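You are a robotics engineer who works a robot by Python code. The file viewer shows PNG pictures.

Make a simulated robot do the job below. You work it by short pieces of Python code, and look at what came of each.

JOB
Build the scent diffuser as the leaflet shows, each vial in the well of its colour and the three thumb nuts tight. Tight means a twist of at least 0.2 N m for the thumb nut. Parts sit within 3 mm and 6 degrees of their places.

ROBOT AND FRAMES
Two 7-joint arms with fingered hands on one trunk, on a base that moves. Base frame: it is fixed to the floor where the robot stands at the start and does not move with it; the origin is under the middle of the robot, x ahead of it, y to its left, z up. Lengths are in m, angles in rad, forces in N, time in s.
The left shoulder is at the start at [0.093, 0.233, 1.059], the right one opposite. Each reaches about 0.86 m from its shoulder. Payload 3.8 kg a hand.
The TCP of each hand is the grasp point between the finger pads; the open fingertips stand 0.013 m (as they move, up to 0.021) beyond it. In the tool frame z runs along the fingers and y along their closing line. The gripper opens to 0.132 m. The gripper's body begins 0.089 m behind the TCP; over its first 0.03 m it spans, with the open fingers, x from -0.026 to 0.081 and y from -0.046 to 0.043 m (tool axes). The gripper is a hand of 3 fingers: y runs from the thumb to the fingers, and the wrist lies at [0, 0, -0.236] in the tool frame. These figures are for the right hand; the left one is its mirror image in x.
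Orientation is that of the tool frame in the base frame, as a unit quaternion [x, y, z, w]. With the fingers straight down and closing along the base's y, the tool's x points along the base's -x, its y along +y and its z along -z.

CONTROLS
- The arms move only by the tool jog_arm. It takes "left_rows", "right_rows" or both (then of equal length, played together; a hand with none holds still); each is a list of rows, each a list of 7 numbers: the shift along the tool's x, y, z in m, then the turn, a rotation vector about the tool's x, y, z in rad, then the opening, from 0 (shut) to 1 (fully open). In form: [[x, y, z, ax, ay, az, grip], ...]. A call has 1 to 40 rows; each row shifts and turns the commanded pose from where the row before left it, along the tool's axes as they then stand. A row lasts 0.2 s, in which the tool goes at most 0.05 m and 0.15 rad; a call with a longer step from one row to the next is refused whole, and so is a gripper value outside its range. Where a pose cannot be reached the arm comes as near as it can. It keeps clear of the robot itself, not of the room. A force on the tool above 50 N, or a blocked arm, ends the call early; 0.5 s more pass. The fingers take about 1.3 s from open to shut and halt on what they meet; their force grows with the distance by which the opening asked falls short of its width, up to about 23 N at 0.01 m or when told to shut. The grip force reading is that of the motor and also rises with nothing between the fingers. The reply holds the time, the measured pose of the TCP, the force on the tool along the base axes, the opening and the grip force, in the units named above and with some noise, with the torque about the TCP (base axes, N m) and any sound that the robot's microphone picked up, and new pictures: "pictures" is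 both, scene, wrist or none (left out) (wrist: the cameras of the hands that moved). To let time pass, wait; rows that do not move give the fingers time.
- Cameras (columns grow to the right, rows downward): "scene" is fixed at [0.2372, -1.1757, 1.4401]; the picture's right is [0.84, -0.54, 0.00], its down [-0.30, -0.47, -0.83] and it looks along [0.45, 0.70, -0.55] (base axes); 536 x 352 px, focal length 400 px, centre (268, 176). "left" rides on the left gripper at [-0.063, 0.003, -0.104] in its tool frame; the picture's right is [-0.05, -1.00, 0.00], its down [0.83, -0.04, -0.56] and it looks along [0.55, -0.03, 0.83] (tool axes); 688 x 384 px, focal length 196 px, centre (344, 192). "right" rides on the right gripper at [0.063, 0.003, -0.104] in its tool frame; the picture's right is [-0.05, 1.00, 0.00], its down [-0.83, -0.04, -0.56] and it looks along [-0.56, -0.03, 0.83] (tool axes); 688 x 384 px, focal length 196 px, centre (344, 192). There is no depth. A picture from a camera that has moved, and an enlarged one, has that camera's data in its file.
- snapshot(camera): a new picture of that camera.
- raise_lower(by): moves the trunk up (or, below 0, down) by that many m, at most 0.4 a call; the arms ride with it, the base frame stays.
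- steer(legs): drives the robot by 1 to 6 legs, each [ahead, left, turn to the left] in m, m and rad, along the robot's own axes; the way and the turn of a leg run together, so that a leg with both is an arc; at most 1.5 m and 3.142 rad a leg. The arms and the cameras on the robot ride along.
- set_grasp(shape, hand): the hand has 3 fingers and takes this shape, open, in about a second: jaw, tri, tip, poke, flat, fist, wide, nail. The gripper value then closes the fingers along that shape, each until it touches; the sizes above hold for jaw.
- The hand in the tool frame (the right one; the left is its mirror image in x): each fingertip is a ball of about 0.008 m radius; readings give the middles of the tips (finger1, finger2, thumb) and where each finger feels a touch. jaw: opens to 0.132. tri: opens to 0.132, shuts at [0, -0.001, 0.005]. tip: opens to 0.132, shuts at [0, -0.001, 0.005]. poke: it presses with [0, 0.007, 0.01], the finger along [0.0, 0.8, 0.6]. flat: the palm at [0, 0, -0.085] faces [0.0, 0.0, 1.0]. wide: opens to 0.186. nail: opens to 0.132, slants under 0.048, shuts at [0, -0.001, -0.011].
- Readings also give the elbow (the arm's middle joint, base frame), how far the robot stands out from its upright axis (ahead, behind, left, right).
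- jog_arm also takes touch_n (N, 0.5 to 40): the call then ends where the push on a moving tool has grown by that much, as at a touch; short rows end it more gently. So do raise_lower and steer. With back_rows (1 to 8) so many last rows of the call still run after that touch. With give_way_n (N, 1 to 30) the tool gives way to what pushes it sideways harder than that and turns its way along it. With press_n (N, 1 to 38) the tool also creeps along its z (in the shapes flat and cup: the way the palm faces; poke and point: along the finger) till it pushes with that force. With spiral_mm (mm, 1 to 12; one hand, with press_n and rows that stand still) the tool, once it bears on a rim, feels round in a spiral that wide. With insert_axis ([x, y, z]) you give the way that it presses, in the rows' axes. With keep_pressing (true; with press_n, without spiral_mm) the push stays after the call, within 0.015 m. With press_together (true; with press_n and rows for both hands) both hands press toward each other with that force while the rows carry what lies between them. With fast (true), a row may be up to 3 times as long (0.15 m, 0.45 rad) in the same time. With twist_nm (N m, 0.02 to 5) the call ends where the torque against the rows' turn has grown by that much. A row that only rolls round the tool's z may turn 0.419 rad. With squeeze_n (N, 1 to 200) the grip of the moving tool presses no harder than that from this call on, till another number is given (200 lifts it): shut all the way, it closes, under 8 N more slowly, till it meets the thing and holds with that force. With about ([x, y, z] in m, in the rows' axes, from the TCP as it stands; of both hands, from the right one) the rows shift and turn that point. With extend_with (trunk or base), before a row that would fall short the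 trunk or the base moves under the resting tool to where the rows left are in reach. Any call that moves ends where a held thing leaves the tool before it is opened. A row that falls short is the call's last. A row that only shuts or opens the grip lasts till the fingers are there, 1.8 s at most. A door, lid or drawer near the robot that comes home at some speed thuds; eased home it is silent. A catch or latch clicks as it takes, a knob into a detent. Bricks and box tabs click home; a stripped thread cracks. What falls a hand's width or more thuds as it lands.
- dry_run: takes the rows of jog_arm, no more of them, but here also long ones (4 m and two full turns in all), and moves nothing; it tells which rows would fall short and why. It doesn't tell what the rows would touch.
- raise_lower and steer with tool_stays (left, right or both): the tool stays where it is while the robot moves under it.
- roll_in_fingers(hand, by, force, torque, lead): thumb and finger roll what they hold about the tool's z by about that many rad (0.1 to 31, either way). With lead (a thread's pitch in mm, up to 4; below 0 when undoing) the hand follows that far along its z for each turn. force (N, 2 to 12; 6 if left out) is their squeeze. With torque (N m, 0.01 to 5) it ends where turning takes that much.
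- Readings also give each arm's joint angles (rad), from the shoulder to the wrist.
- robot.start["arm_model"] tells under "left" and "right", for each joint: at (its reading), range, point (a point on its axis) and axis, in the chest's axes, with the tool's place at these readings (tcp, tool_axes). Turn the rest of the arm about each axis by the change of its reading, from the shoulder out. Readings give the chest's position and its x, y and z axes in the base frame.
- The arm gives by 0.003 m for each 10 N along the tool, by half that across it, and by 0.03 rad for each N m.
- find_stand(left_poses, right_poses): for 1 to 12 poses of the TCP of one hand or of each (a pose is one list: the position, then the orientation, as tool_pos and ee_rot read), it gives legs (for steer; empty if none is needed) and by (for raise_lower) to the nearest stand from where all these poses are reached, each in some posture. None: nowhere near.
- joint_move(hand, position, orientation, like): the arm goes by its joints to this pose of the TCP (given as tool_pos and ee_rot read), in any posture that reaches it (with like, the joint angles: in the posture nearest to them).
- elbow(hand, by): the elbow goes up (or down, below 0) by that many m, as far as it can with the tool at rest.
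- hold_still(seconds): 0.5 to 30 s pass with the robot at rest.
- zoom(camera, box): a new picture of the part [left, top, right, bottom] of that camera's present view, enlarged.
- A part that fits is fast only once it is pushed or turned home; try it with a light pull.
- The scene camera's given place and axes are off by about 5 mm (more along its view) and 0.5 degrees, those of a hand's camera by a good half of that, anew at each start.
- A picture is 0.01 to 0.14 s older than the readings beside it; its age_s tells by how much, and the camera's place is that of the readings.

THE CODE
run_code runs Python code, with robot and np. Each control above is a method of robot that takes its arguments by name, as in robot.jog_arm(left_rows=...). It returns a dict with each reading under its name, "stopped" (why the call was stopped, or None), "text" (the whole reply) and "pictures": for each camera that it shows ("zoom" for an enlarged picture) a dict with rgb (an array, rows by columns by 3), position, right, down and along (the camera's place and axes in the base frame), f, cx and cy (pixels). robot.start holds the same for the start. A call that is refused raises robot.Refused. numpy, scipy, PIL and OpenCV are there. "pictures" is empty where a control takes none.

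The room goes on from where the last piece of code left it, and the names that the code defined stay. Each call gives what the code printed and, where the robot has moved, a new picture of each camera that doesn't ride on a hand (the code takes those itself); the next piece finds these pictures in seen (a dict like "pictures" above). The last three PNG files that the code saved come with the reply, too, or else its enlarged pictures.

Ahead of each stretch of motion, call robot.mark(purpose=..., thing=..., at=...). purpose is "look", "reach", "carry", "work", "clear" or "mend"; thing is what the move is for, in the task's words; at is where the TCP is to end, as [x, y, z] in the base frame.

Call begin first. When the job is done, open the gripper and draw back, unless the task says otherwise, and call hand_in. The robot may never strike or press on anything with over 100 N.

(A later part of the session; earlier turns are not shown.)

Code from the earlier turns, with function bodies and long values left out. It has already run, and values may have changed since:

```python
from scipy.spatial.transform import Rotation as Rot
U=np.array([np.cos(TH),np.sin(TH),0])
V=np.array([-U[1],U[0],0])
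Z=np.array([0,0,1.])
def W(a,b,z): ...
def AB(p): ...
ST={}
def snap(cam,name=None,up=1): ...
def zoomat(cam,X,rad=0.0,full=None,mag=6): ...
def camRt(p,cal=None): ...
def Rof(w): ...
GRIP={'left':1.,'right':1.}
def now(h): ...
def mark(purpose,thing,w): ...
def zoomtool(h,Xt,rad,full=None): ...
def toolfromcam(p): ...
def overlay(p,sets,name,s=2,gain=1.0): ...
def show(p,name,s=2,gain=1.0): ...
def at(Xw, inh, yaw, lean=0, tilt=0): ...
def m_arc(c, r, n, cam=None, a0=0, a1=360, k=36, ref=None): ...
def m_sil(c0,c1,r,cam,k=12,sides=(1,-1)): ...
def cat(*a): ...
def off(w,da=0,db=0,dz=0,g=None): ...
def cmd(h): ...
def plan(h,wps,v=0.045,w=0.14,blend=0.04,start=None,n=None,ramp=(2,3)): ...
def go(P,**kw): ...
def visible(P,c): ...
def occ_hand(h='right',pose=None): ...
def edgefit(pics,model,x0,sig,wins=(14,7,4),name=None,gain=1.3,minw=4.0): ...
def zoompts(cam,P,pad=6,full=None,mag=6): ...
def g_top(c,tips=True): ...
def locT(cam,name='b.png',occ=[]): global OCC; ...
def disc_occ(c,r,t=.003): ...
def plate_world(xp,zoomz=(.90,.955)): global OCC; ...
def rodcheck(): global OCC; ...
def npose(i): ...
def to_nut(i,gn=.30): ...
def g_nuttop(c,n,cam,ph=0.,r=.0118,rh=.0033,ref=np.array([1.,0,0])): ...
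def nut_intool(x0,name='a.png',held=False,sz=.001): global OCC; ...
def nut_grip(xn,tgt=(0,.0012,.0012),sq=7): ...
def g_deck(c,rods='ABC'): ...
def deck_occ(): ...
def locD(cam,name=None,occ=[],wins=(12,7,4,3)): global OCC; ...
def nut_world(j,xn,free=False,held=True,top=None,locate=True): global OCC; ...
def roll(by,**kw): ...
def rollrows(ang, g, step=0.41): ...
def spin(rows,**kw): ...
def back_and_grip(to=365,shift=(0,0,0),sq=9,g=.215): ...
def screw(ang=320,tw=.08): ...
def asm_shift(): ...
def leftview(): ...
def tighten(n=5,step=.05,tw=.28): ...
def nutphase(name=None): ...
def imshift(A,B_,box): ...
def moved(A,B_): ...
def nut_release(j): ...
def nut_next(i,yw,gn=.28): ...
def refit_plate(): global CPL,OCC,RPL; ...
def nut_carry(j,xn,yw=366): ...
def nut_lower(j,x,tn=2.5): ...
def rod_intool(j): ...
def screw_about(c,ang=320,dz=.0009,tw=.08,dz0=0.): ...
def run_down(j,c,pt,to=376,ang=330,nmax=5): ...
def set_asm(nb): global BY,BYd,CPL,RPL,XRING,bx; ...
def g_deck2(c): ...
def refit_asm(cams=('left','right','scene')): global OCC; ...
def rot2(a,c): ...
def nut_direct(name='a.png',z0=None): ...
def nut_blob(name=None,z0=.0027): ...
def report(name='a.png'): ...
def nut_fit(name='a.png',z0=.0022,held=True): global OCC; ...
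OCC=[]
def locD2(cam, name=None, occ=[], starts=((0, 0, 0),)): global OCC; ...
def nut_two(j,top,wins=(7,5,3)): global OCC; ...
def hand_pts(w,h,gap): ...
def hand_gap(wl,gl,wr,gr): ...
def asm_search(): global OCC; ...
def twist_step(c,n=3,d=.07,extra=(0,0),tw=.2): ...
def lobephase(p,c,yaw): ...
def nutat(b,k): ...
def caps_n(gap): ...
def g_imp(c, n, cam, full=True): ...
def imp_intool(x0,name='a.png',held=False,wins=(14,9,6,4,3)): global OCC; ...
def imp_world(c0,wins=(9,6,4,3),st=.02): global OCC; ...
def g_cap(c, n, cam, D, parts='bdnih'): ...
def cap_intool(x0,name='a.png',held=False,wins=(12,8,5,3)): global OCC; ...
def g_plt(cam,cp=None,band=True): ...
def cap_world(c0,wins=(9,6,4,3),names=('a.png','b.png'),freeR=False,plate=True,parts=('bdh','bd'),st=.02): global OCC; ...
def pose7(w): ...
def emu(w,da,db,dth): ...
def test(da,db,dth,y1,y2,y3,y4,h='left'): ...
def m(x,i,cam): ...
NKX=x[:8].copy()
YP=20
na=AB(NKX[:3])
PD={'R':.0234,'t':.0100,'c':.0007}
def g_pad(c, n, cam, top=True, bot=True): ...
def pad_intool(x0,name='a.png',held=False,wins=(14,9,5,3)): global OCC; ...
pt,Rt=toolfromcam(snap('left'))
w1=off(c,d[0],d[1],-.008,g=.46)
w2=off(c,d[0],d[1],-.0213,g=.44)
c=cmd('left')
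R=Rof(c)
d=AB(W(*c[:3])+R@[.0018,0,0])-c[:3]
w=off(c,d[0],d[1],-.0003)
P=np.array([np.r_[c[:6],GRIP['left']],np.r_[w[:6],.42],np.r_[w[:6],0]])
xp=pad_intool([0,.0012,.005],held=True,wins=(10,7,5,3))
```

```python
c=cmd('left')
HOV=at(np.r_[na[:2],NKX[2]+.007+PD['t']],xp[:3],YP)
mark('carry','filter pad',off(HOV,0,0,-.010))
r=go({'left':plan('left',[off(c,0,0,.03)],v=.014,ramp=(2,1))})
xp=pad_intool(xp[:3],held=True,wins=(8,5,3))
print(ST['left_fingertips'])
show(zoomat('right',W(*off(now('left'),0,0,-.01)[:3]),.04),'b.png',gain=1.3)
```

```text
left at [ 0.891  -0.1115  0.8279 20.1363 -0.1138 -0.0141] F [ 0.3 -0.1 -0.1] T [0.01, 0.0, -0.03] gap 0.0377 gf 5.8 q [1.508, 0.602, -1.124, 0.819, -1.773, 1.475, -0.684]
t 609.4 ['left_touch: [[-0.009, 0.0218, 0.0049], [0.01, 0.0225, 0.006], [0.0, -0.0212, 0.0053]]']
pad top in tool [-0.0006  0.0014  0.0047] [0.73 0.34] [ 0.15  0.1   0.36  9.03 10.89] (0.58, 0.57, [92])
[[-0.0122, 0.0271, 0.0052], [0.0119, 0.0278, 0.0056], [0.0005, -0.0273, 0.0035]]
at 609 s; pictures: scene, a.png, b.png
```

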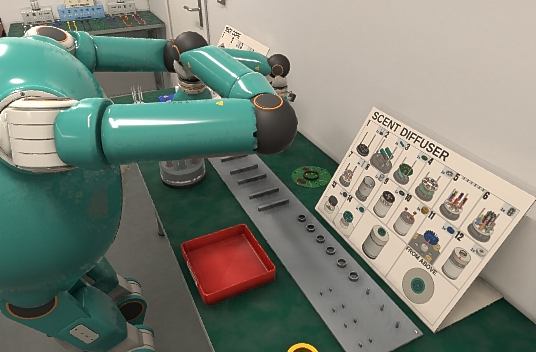

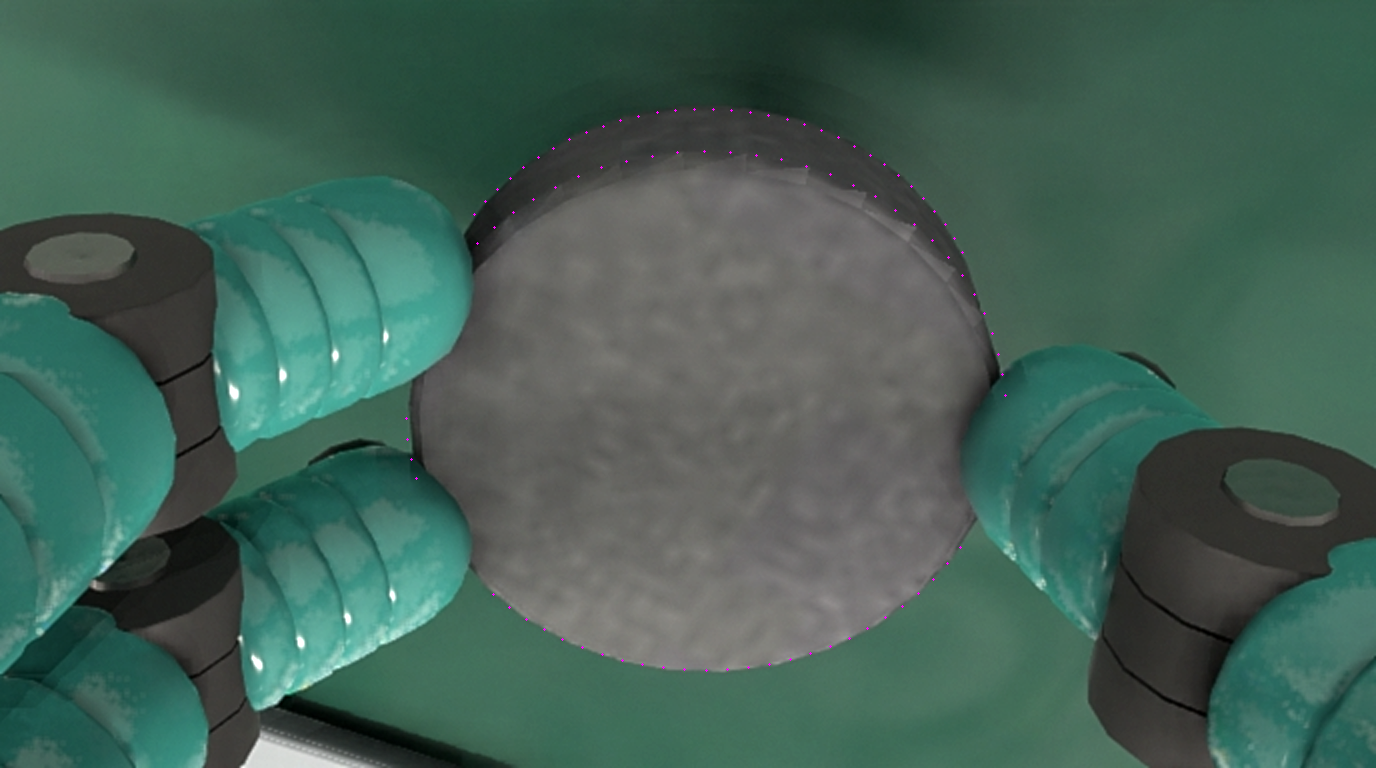

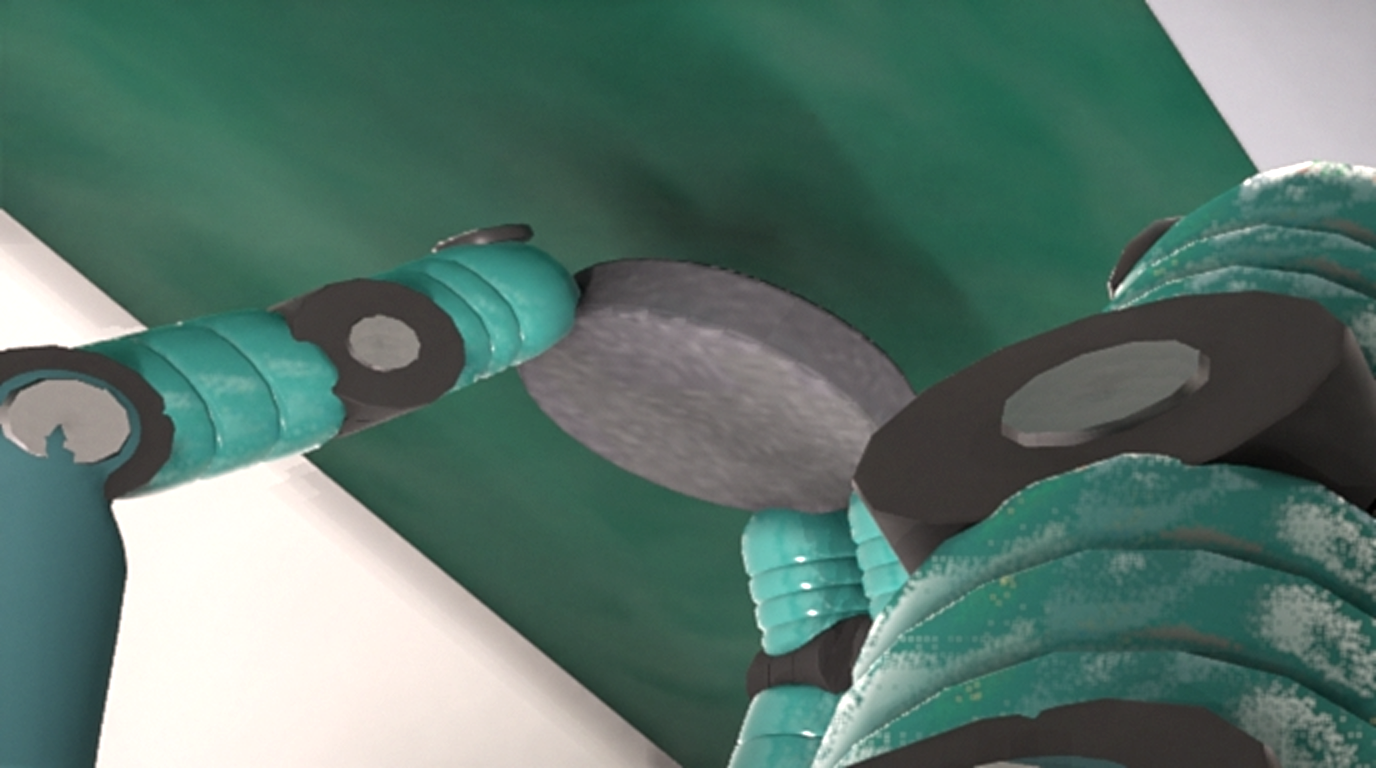

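```python
YN=38
HOV=at(np.r_[na[:2],NKX[2]+.007+PD['t']],xp[:3],YN)
print(HOV,hand_gap(HOV,.04,cmd('right'),.132))
c=cmd('left')
P=plan('left',[np.r_[.86,-.113,.88,22,0,0],np.r_[.68,-.124,.998,33,0,0],off(HOV,0,0,.016),HOV],v=.04,blend=.03,ramp=(2,4))
print(len(P)); r=go({'left':P})
NK=NKX[:3]
pl=zoomat('left',NK+Z*.005,.045); pr=zoomat('right',NK+Z*.003,.04)
show(pl,'a.png',gain=1.1); show(pr,'b.png',gain=1.1)
```

```text
[ 0.5656 -0.13    0.9805 38.      0.      0.    ] 0.08611515297225329
14
left at [ 0.5659 -0.1289  0.9803 38.2684  0.      0.    ] F [-0.4 -1.   0.5] T [0.0, 0.02, 0.04] gap 0.0375 gf 6.5 q [1.511, 1.176, -0.932, 2.431, -1.401, 1.688, 0.724]
t 612.5 ['left_touch: [[-0.0091, 0.0221, 0.0063], [0.0101, 0.0219, 0.0063], [0.0004, -0.0212, 0.0047]]']
at 612 s; pictures: scene, a.png, b.png
```

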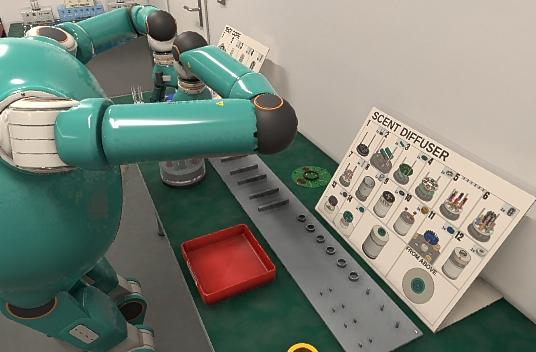

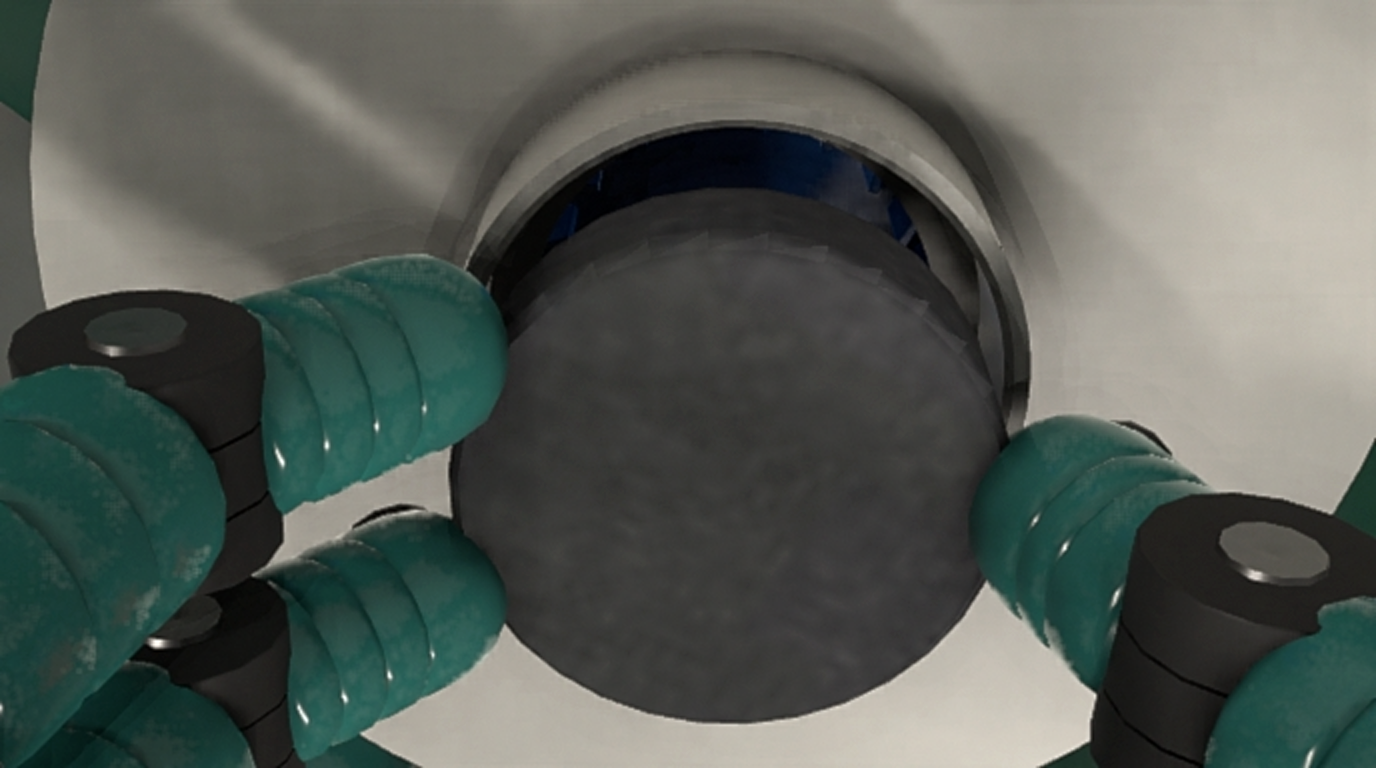

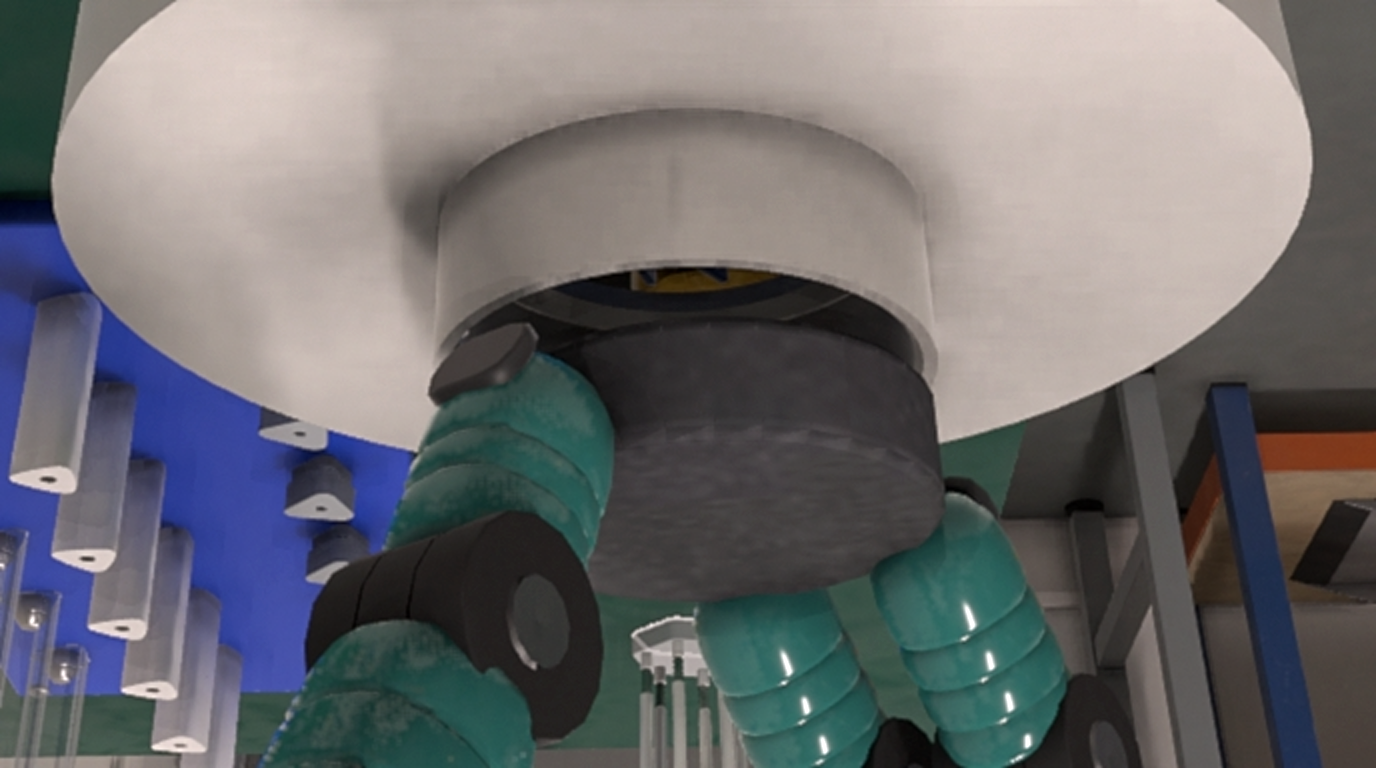

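```python
DECK=NK-Z*.0161
def g_neck(cam,i,a=(-55,65)):
    G=[m_arc(DECK,.0682,Z,cam,k=120),m_arc(DECK,.0262,Z,cam,-55,55,k=20),m_arc(NK-Z*.0003,.0243,Z,cam,*a,k=30)]
    if i==1: G+=[m_sil(DECK+Z*.003,NK-Z*.003,.0262,cam,k=8),m_arc(DECK-Z*.0363,.0682,Z,cam,-65,65,k=40)]
    return cat(*G)
def part_world(geom,c0,Y0=None,wins=(12,8,5,3),names=('a.png','b.png'),rad=(.075,.075),st=.03,neck=g_neck,extra=0):
    global OCC
    ptl=toolfromcam(snap('left'))
    pics=[zoomat('left',DECK,rad[0]),zoomat('right',DECK-Z*.005,rad[1])]; RT=[camRt(p) for p in pics]
    OCC=occ_hand('left',pose=ptl)+[(a+0,b+0,r+.002) for a,b,r in occ_hand('left',pose=ptl)[:9:3]]+occ_hand('right',pose=toolfromcam(snap('right')))
    def tr(G,i,y):
        P,N,T_=G; R,t=RT[i]; return t+((P-t)@R-y[:3])@Rot.from_rotvec(y[3:]).as_matrix()@R.T,N,T_
    if Y0 is None:
        Y0=edgefit(pics,lambda x,i,cam:tr(neck(cam,i),i,x[6*i:6*i+6]),np.zeros(12),([.003]*3+[.002]*3)*2,wins=(16,10,6,3),minw=1.0)[0]
    def m(x,i,cam):
        n=Z+x[3]*U+x[4]*V; n/=np.linalg.norm(n)
        return tr(cat(neck(cam,i),geom(x[:3],n,cam,i)),i,x[5+6*i:11+6*i])
    if c0 is None:
        # from the place in the hand, by the corrected left camera
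        R,t=RT[0]; y=Y0[:6]; Pw=ptl[0]+ptl[1]@INH; c0=t+R@(Rot.from_rotvec(y[3:]).as_matrix()@(R.T@(Pw-t))+y[:3])
        print('by hand',(AB(c0-NK)*1000).round(2))
    x,sd,q=edgefit(pics,m,[*c0,0,0,*Y0],[.002]*3+[st]*2+([.002]*3+[.002]*3)*2,wins=wins,name=list(names),minw=.8); OCC=[]
    print('top - neck top',(AB(x[:3]-NK)*1000).round(2),'tilt',np.degrees(x[3:5]).round(2),(sd[:5]*1000).round(2),q,'views',(x[5:]*1000).round(1)); return x
def gp(c,n,cam,i):
    G=[m_arc(c-n*PD['c'],PD['R'],n,cam,100,260,k=50),m_arc(c-n*(PD['t']-PD['c']),PD['R'],n,cam,-75,75,k=50)]
    if i==1: G+=[m_sil(c-n*.002,c-n*.008,PD['R'],cam,k=8),m_arc(c-n*PD['c'],PD['R'],n,cam,-70,70,k=30)]
    return cat(*G)
INH=xp[:3]
xw=part_world(gp,None,wins=(8,5,3))
```

```text
by hand [-1.91 -0.5  17.38]
top - neck top [-2.22 -0.71 16.55] tilt [0.03 1.29] [ 0.1   0.14  0.31  9.6  14.15] (0.69, 0.3, [176, 239]) views [-0.2  2.5 -0.4  2.1  0.5  0.3 -0.1  0.1 -1.5  0.6 -1.5 -1.6]
at 612 s; pictures: a.png, b.png
```

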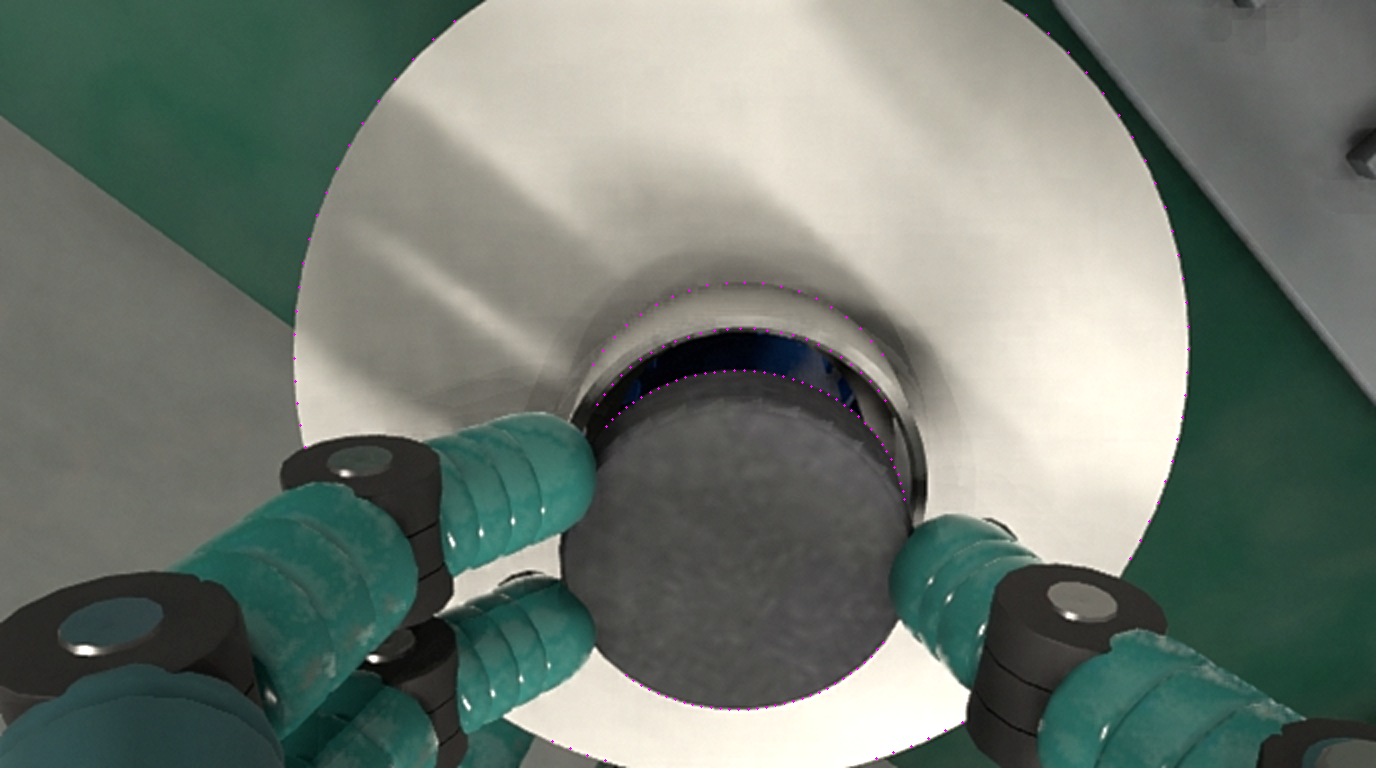

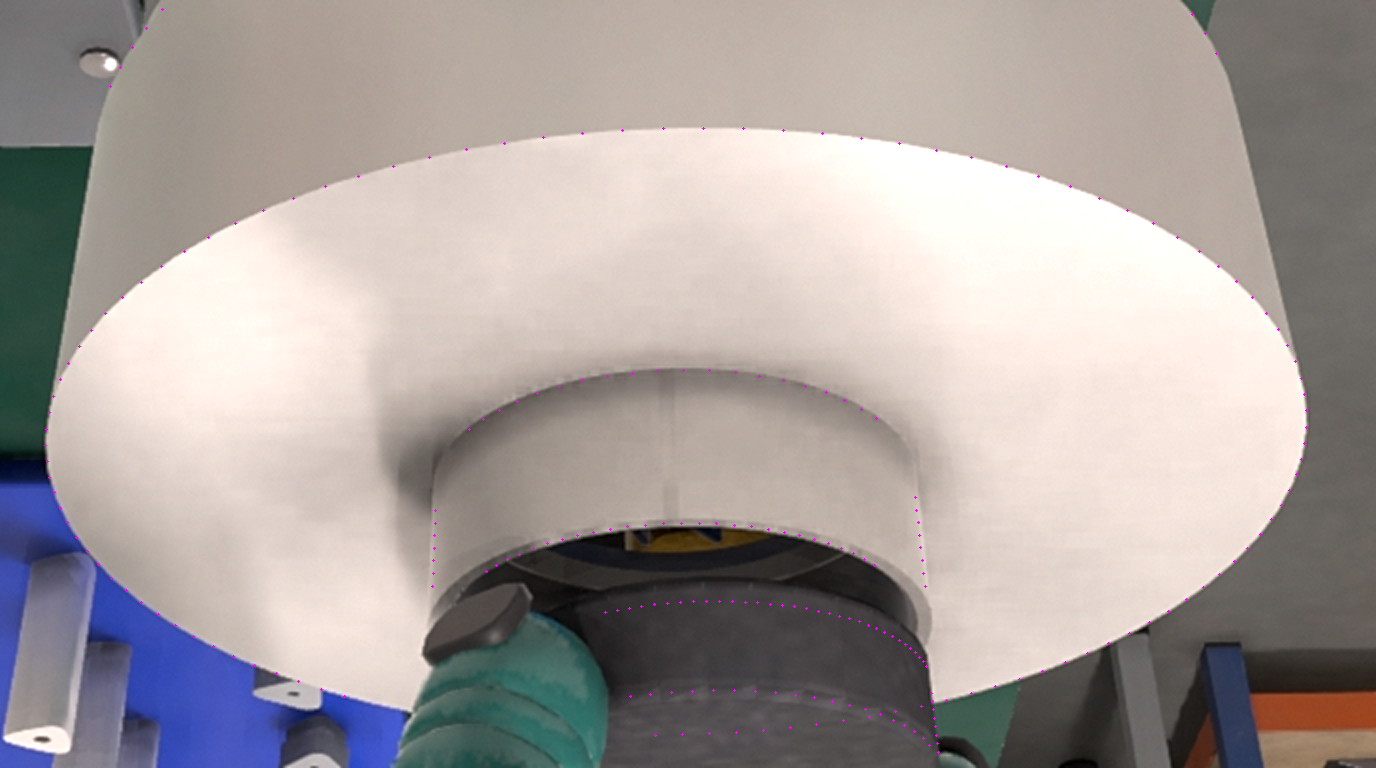

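```python
def g_neck(cam,i,a=(-55,65)):
    G=[m_arc(DECK,.0682,Z,cam,-145 if i else 0,145 if i else 360,k=120),m_arc(DECK,.0262,Z,cam,-55,55,k=20),m_arc(NK-Z*.0003,.0243,Z,cam,*a,k=30)]
    if i==1: G+=[m_sil(DECK+Z*.003,NK-Z*.003,.0262,cam,k=8)]
    return cat(*G)
def part_world(geom,c0,Y0=None,wins=(12,8,5,3),names=('a.png','b.png'),rad=(.075,.075),st=.03,neck=g_neck,e0=(),es=()):
    global OCC
    ptl=toolfromcam(snap('left'))
    pics=[zoomat('left',DECK,rad[0]),zoomat('right',NK+Z*.002,rad[1])]; RT=[camRt(p) for p in pics]
    OCC=occ_hand('left',pose=ptl)+[(a+0,b+0,r+.002) for a,b,r in occ_hand('left',pose=ptl)[:9:3]]+occ_hand('right',pose=toolfromcam(snap('right')))
    def tr(G,i,y):
        P,N,T_=G; R,t=RT[i]; return t+((P-t)@R-y[:3])@Rot.from_rotvec(y[3:]).as_matrix()@R.T,N,T_
    if Y0 is None:
        Y0=edgefit(pics,lambda x,i,cam:tr(neck(cam,i),i,x[6*i:6*i+6]),np.zeros(12),([.003]*3+[.002]*3)*2,wins=(16,10,6,3),minw=1.0)[0]
    def m(x,i,cam):
        n=Z+x[3]*U+x[4]*V; n/=np.linalg.norm(n)
        return tr(cat(neck(cam,i),geom(x[:3],n,cam,i,x[17:])),i,x[5+6*i:11+6*i])
    if c0 is None:
        R,t=RT[0]; y=Y0[:6]; Pw=ptl[0]+ptl[1]@INH; c0=t+R@(Rot.from_rotvec(y[3:]).as_matrix()@(R.T@(Pw-t))+y[:3])
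        print('by hand',(AB(c0-NK)*1000).round(2))
    x,sd,q=edgefit(pics,m,[*c0,0,0,*Y0,*e0],[.002]*3+[st]*2+([.002]*3+[.002]*3)*2+list(es),wins=wins,name=list(names),minw=.6); OCC=[]
    print('top - neck top',(AB(x[:3]-NK)*1000).round(2),'tilt',np.degrees(x[3:5]).round(2),(sd[:5]*1000).round(2),q,'views',(x[5:17]*1000).round(1),'dims',(x[17:]*1000).round(2)); return x
def gp(c,n,cam,i,e):
    G=[m_arc(c-n*(.0007 if i==0 else 0),e[0]-(0 if i==0 else .0005),n,cam,110,250,k=50),m_arc(c-n*e[1],e[0],n,cam,-75,75,k=50)]
    if i==1: G+=[m_sil(c-n*.002,c-n*.008,e[0],cam,k=8)]
    return cat(*G)
xw=part_world(gp,None,wins=(12,8,5,3),e0=(.0234,.0102),es=(.0003,.0008))
```

```text
by hand [-1.93 -0.53 17.41]
top - neck top [-2.29 -0.94 16.24] tilt [-0.3   0.63] [0.1  0.16 0.17 7.8  7.87] (0.75, 0.23, [181, 212]) views [-0.1  2.1 -0.4  0.9  0.4  0.3 -0.   0.  -1.4  0.1 -1.5 -1.7] dims [23.39 10.58]
at 612 s; pictures: a.png, b.png
```

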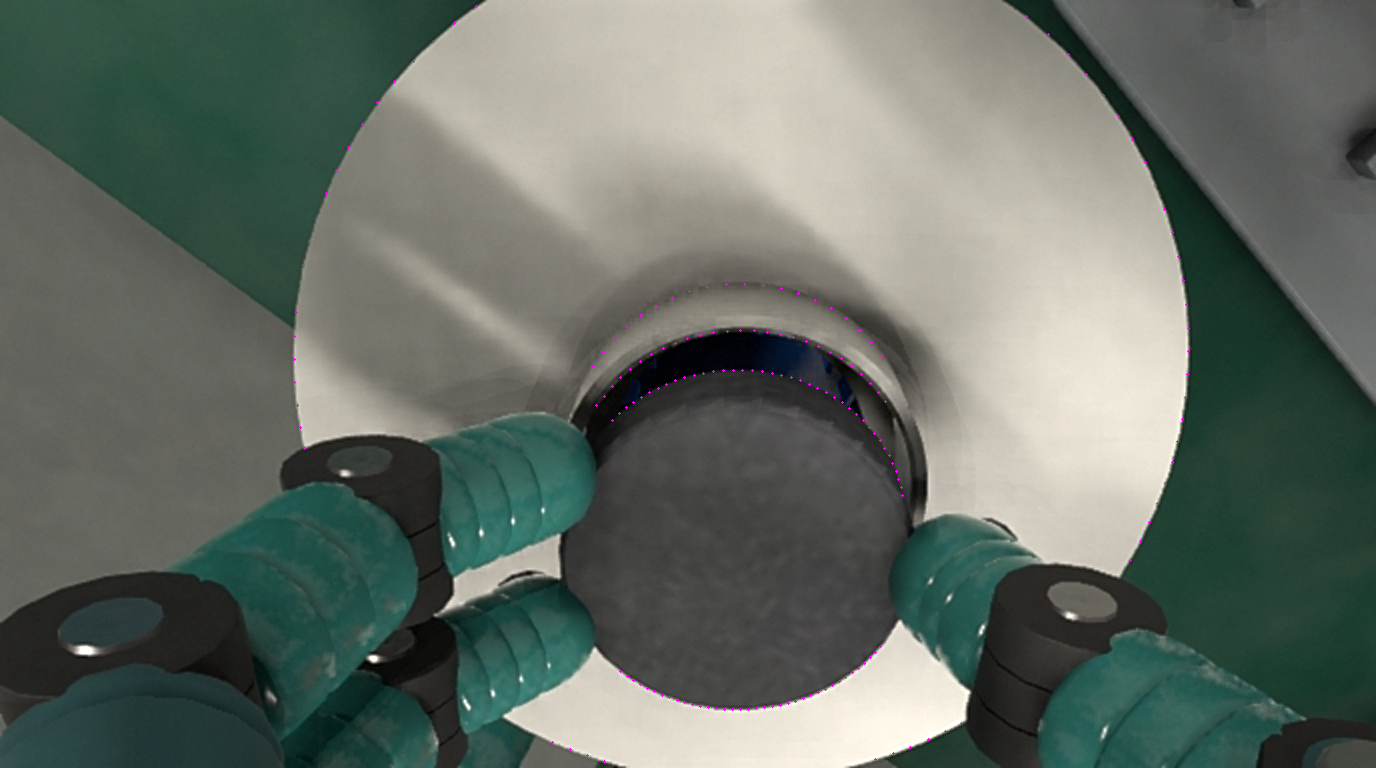

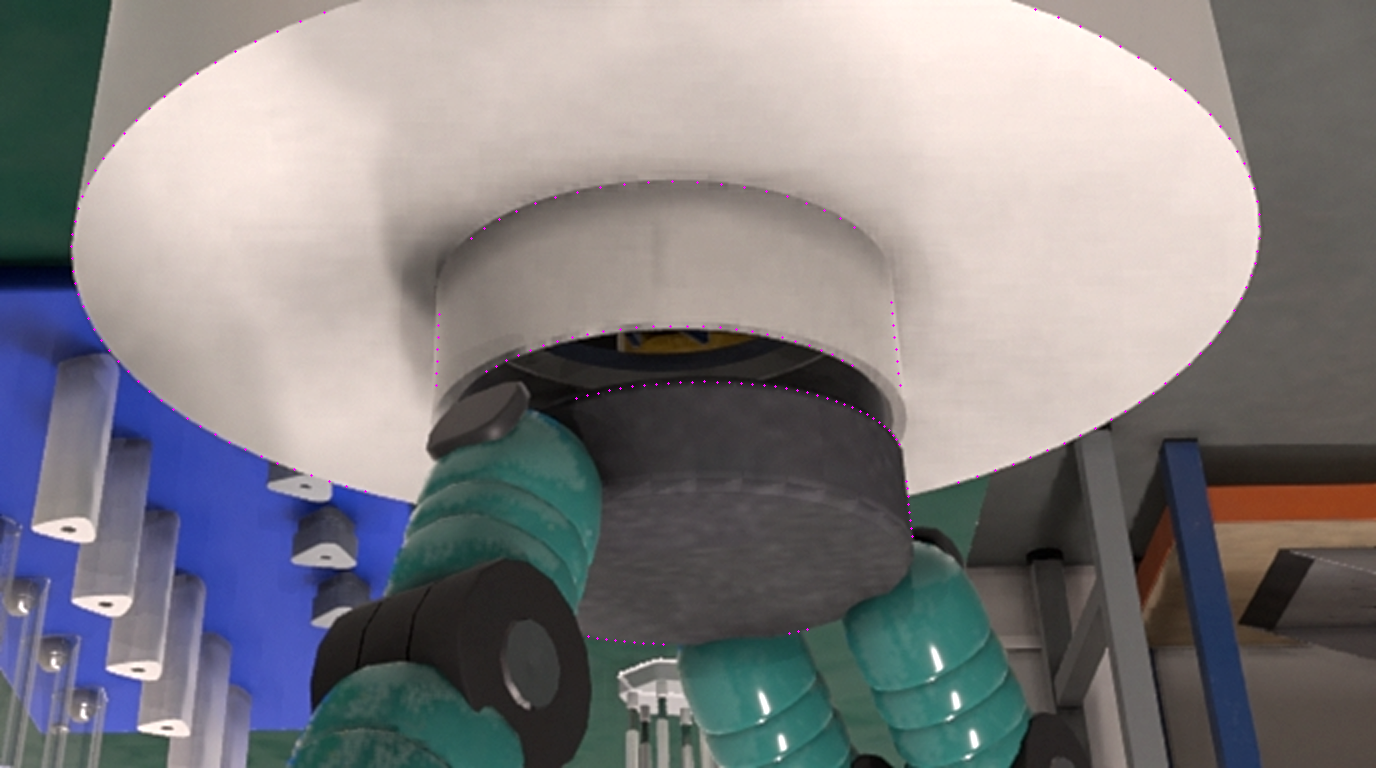

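```python
c=cmd('left')
r=go({'left':plan('left',[off(c,.0023,.00095,-.004)],v=.003,ramp=(1,1))},touch_n=3)
xw=part_world(gp,xw[:3]+W(.0023,.00095,-.004)-W(0,0,0),wins=(8,5,3),e0=(.0234,.0105),es=(.0002,.0003))
```

```text
left at [ 0.5673 -0.1285  0.9748 38.2684  0.      0.    ] F [0.4 0.2 0.2] T [-0.02, 0.02, 0.0] gap 0.0365 gf 6.5 q [1.503, 1.175, -0.937, 2.426, -1.414, 1.686, 0.716]
t 613.3 ['left_touch: [[-0.009, 0.0218, 0.006], [0.0101, 0.0217, 0.0058], [0.0007, -0.0214, 0.0047]]']
top - neck top [ 0.51 -0.62 12.64] tilt [0.87 0.06] [0.15 0.27 0.15 8.19 8.86] (0.65, 0.24, [177, 202]) views [-0.6  1.7  0.6  0.8  0.3  0.2 -0.   0.  -1.5  0.2 -1.5 -1.7] dims [23.72 10.57]
at 613 s; pictures: scene, a.png, b.png
```

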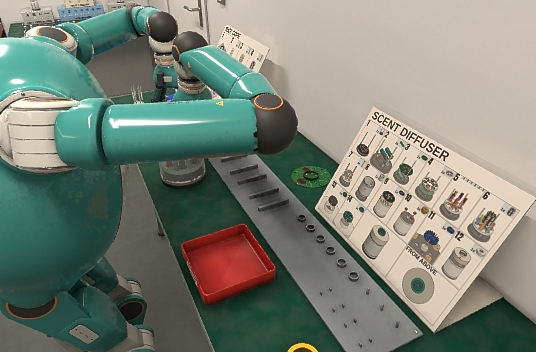

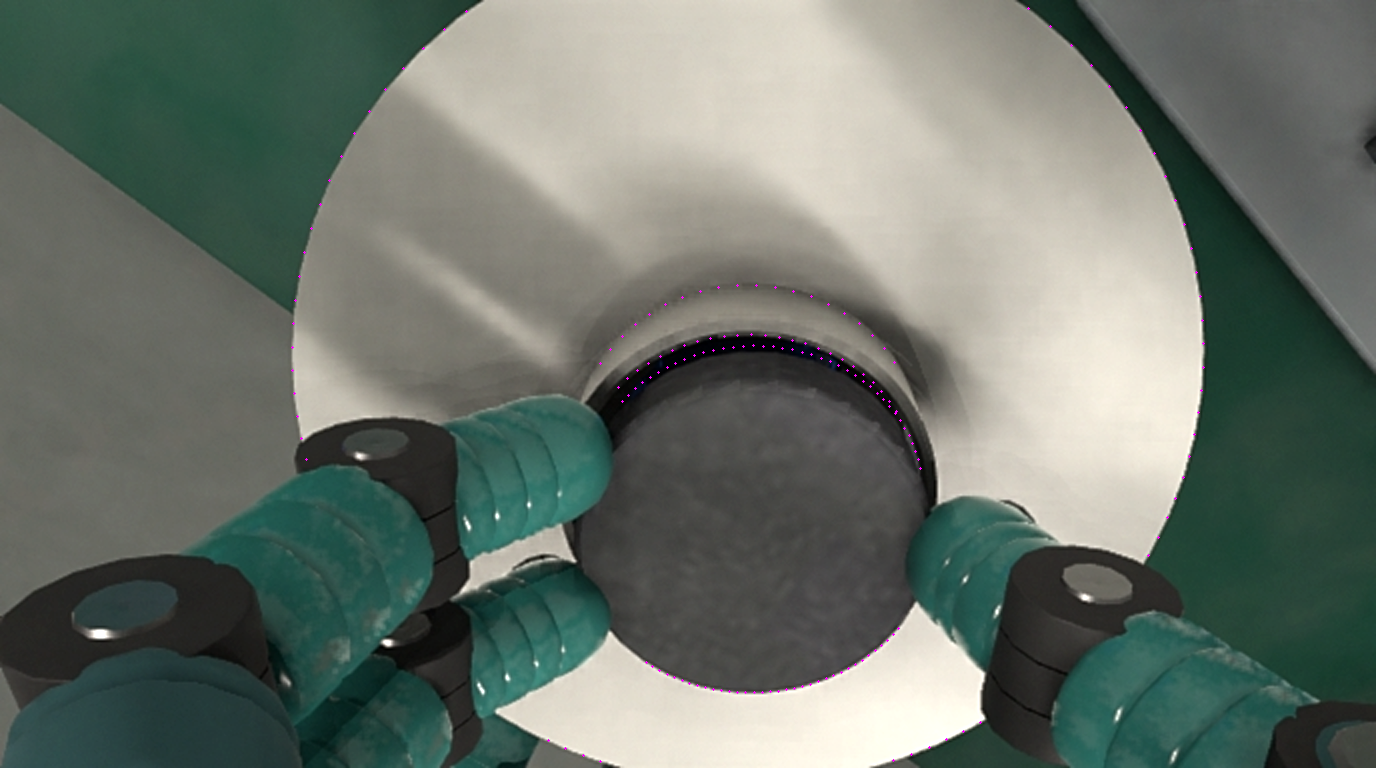

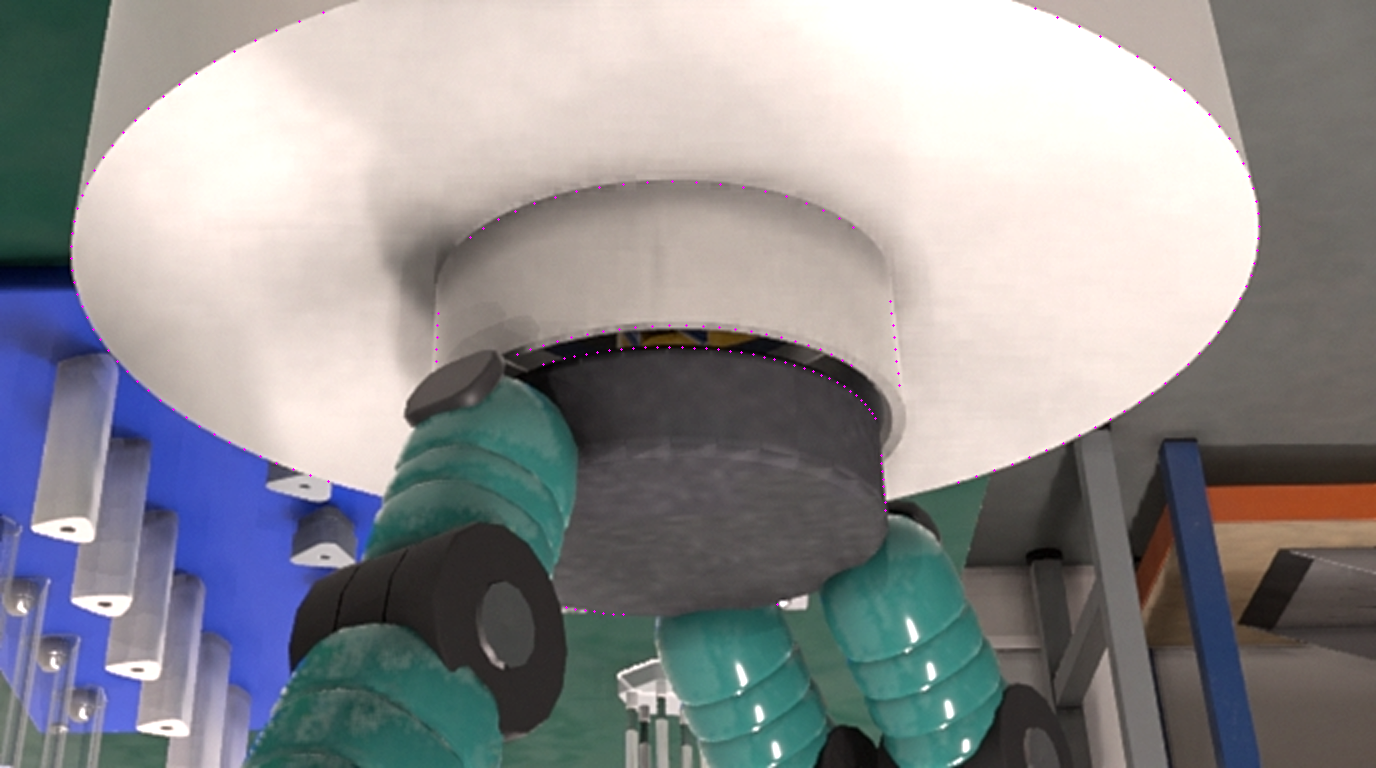

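```python
for k in range(2):
    xw2=part_world(gp,xw[:3]+W(-.0002,.0003,-.0002)-W(0,0,0),Y0=xw[5:17],wins=(3,2.5,2),e0=(.0234,.01055),es=(.00005,.0001),st=.008)
xw3=part_world(gp,None,wins=(3,2.5,2),e0=(.0234,.01055),es=(.00005,.0001),st=.008)
```

```text
top - neck top [ 0.13 -0.77 12.8 ] tilt [0.1  0.07] [0.09 0.13 0.1  5.58 4.  ] (0.77, 0.21, [178, 204]) views [-0.7  1.7  0.6  1.   0.6  0.4 -0.   0.  -1.5  0.2 -1.6 -1.8] dims [23.41 10.54]
top - neck top [ 0.12 -0.77 12.8 ] tilt [0.08 0.06] [0.09 0.13 0.1  5.57 4.01] (0.77, 0.23, [178, 204]) views [-0.7  1.7  0.6  1.   0.6  0.4 -0.   0.  -1.5  0.2 -1.7 -1.9] dims [23.41 10.54]
by hand [ 0.44 -0.28 14.2 ]
top - neck top [ 0.14 -0.72 13.02] tilt [-0.07 -0.03] [0.12 0.19 0.32 7.41 7.44] (0.66, 0.22, [178, 205]) views [-0.6  1.7  0.6  0.7  0.4  0.3 -0.  -0.  -1.4  0.1 -1.5 -1.6] dims [23.41 10.54]
at 613 s; pictures: a.png, b.png
```

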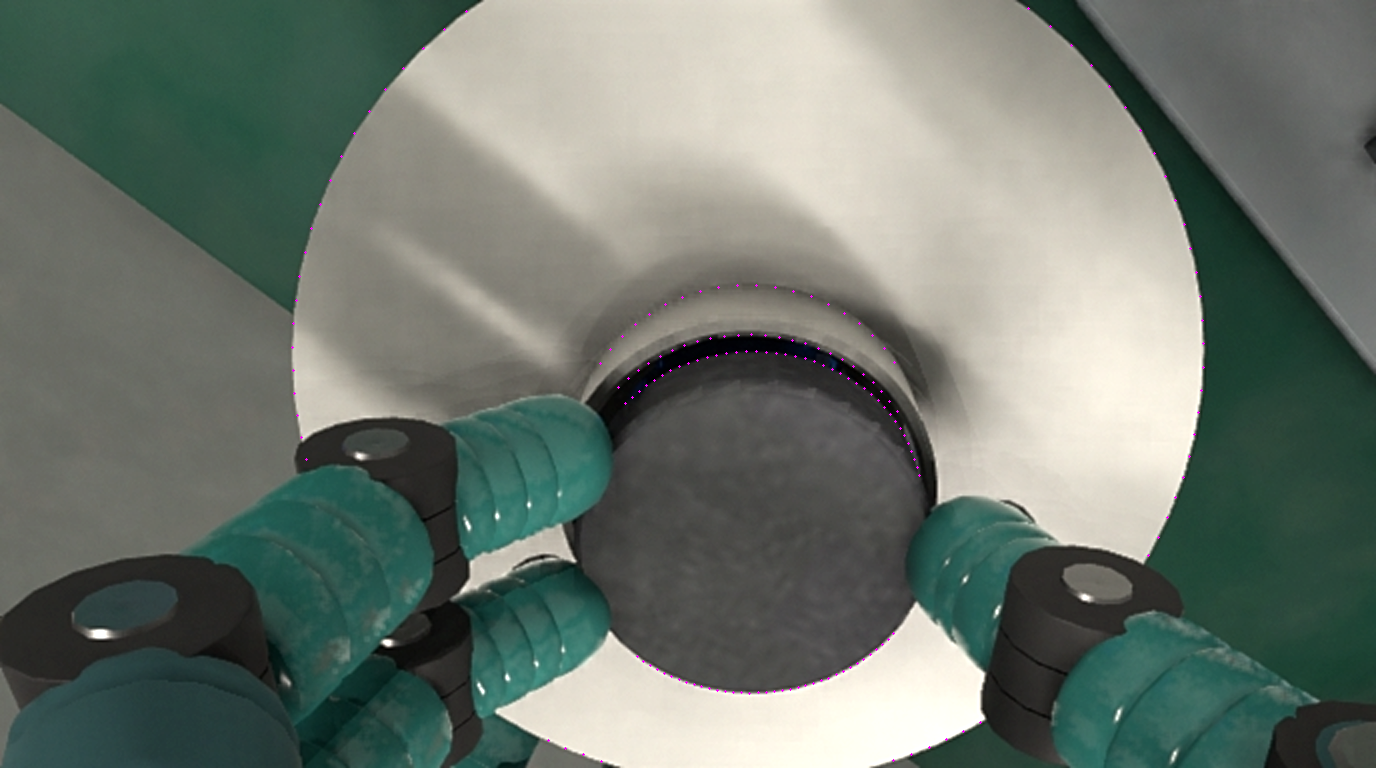

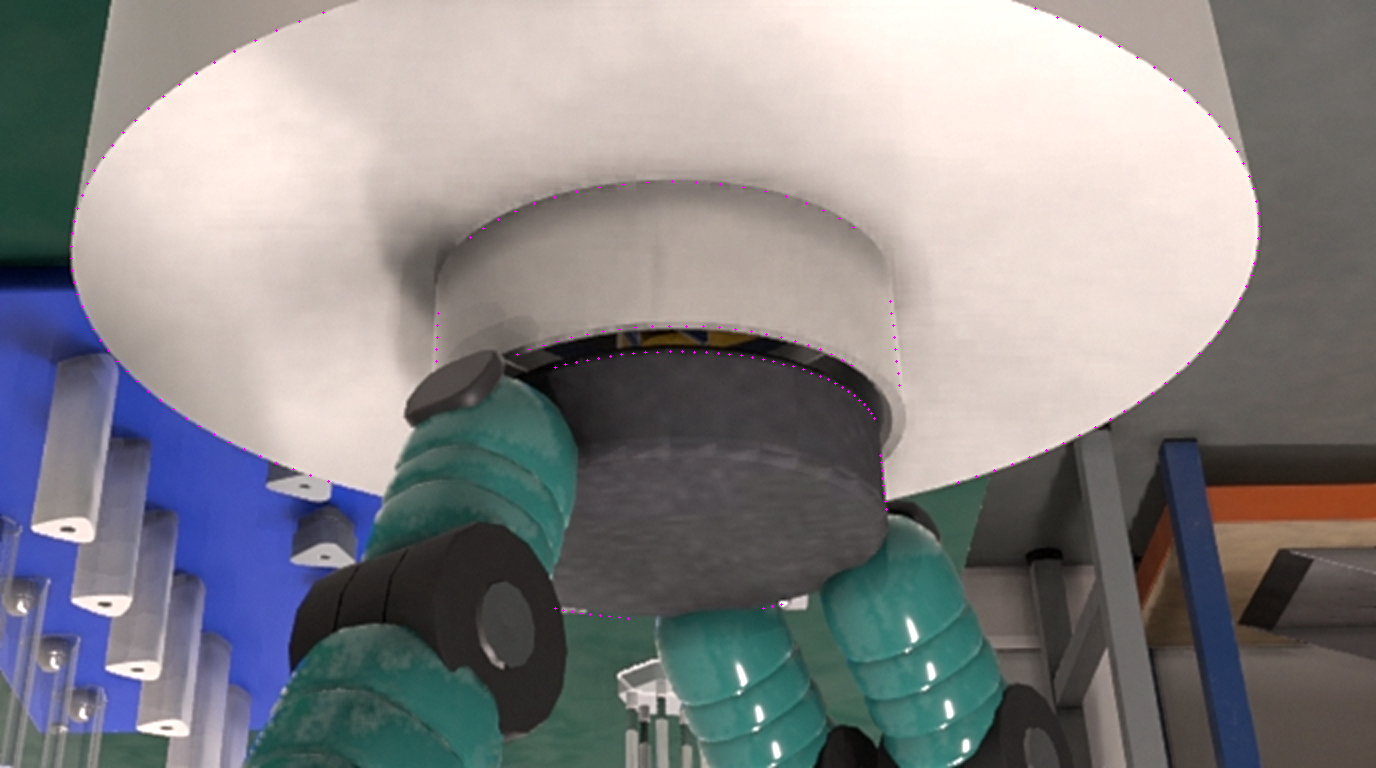

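```python
c=cmd('left'); z0=now('left')[2]
r=go({'left':plan('left',[off(c,-.0001,.0007,-.0012),off(c,-.0001,.0007,-.0075)],v=.0015,blend=.0005,ramp=(1,1))},touch_n=2)
print(now('left')[2]-z0)
pl=zoomat('left',NK+Z*.003,.04); pr=zoomat('right',NK+Z*.003,.03)
show(pl,'a.png',gain=1.3); show(pr,'b.png',gain=1.2)
```

```text
left at [ 0.5677 -0.1281  0.972  38.2684  0.      0.    ] F [0.1 0.6 1.3] T [0.04, -0.03, 0.01] gap 0.036 gf 5.7 q [1.491, 1.175, -0.944, 2.428, -1.431, 1.681, 0.712]
t 615.0 ['left_touch: [[-0.009, 0.021, 0.0066], [0.0099, 0.0228, 0.0069], [0.0004, -0.0213, 0.0064]]', "stopped in row 6 (left hand): the force on the tool changed by as much as was asked; the commanded pose now lies on the row's line, as far along as the tool got"]
-0.0028000000000000247
at 615 s; pictures: scene, a.png, b.png
```

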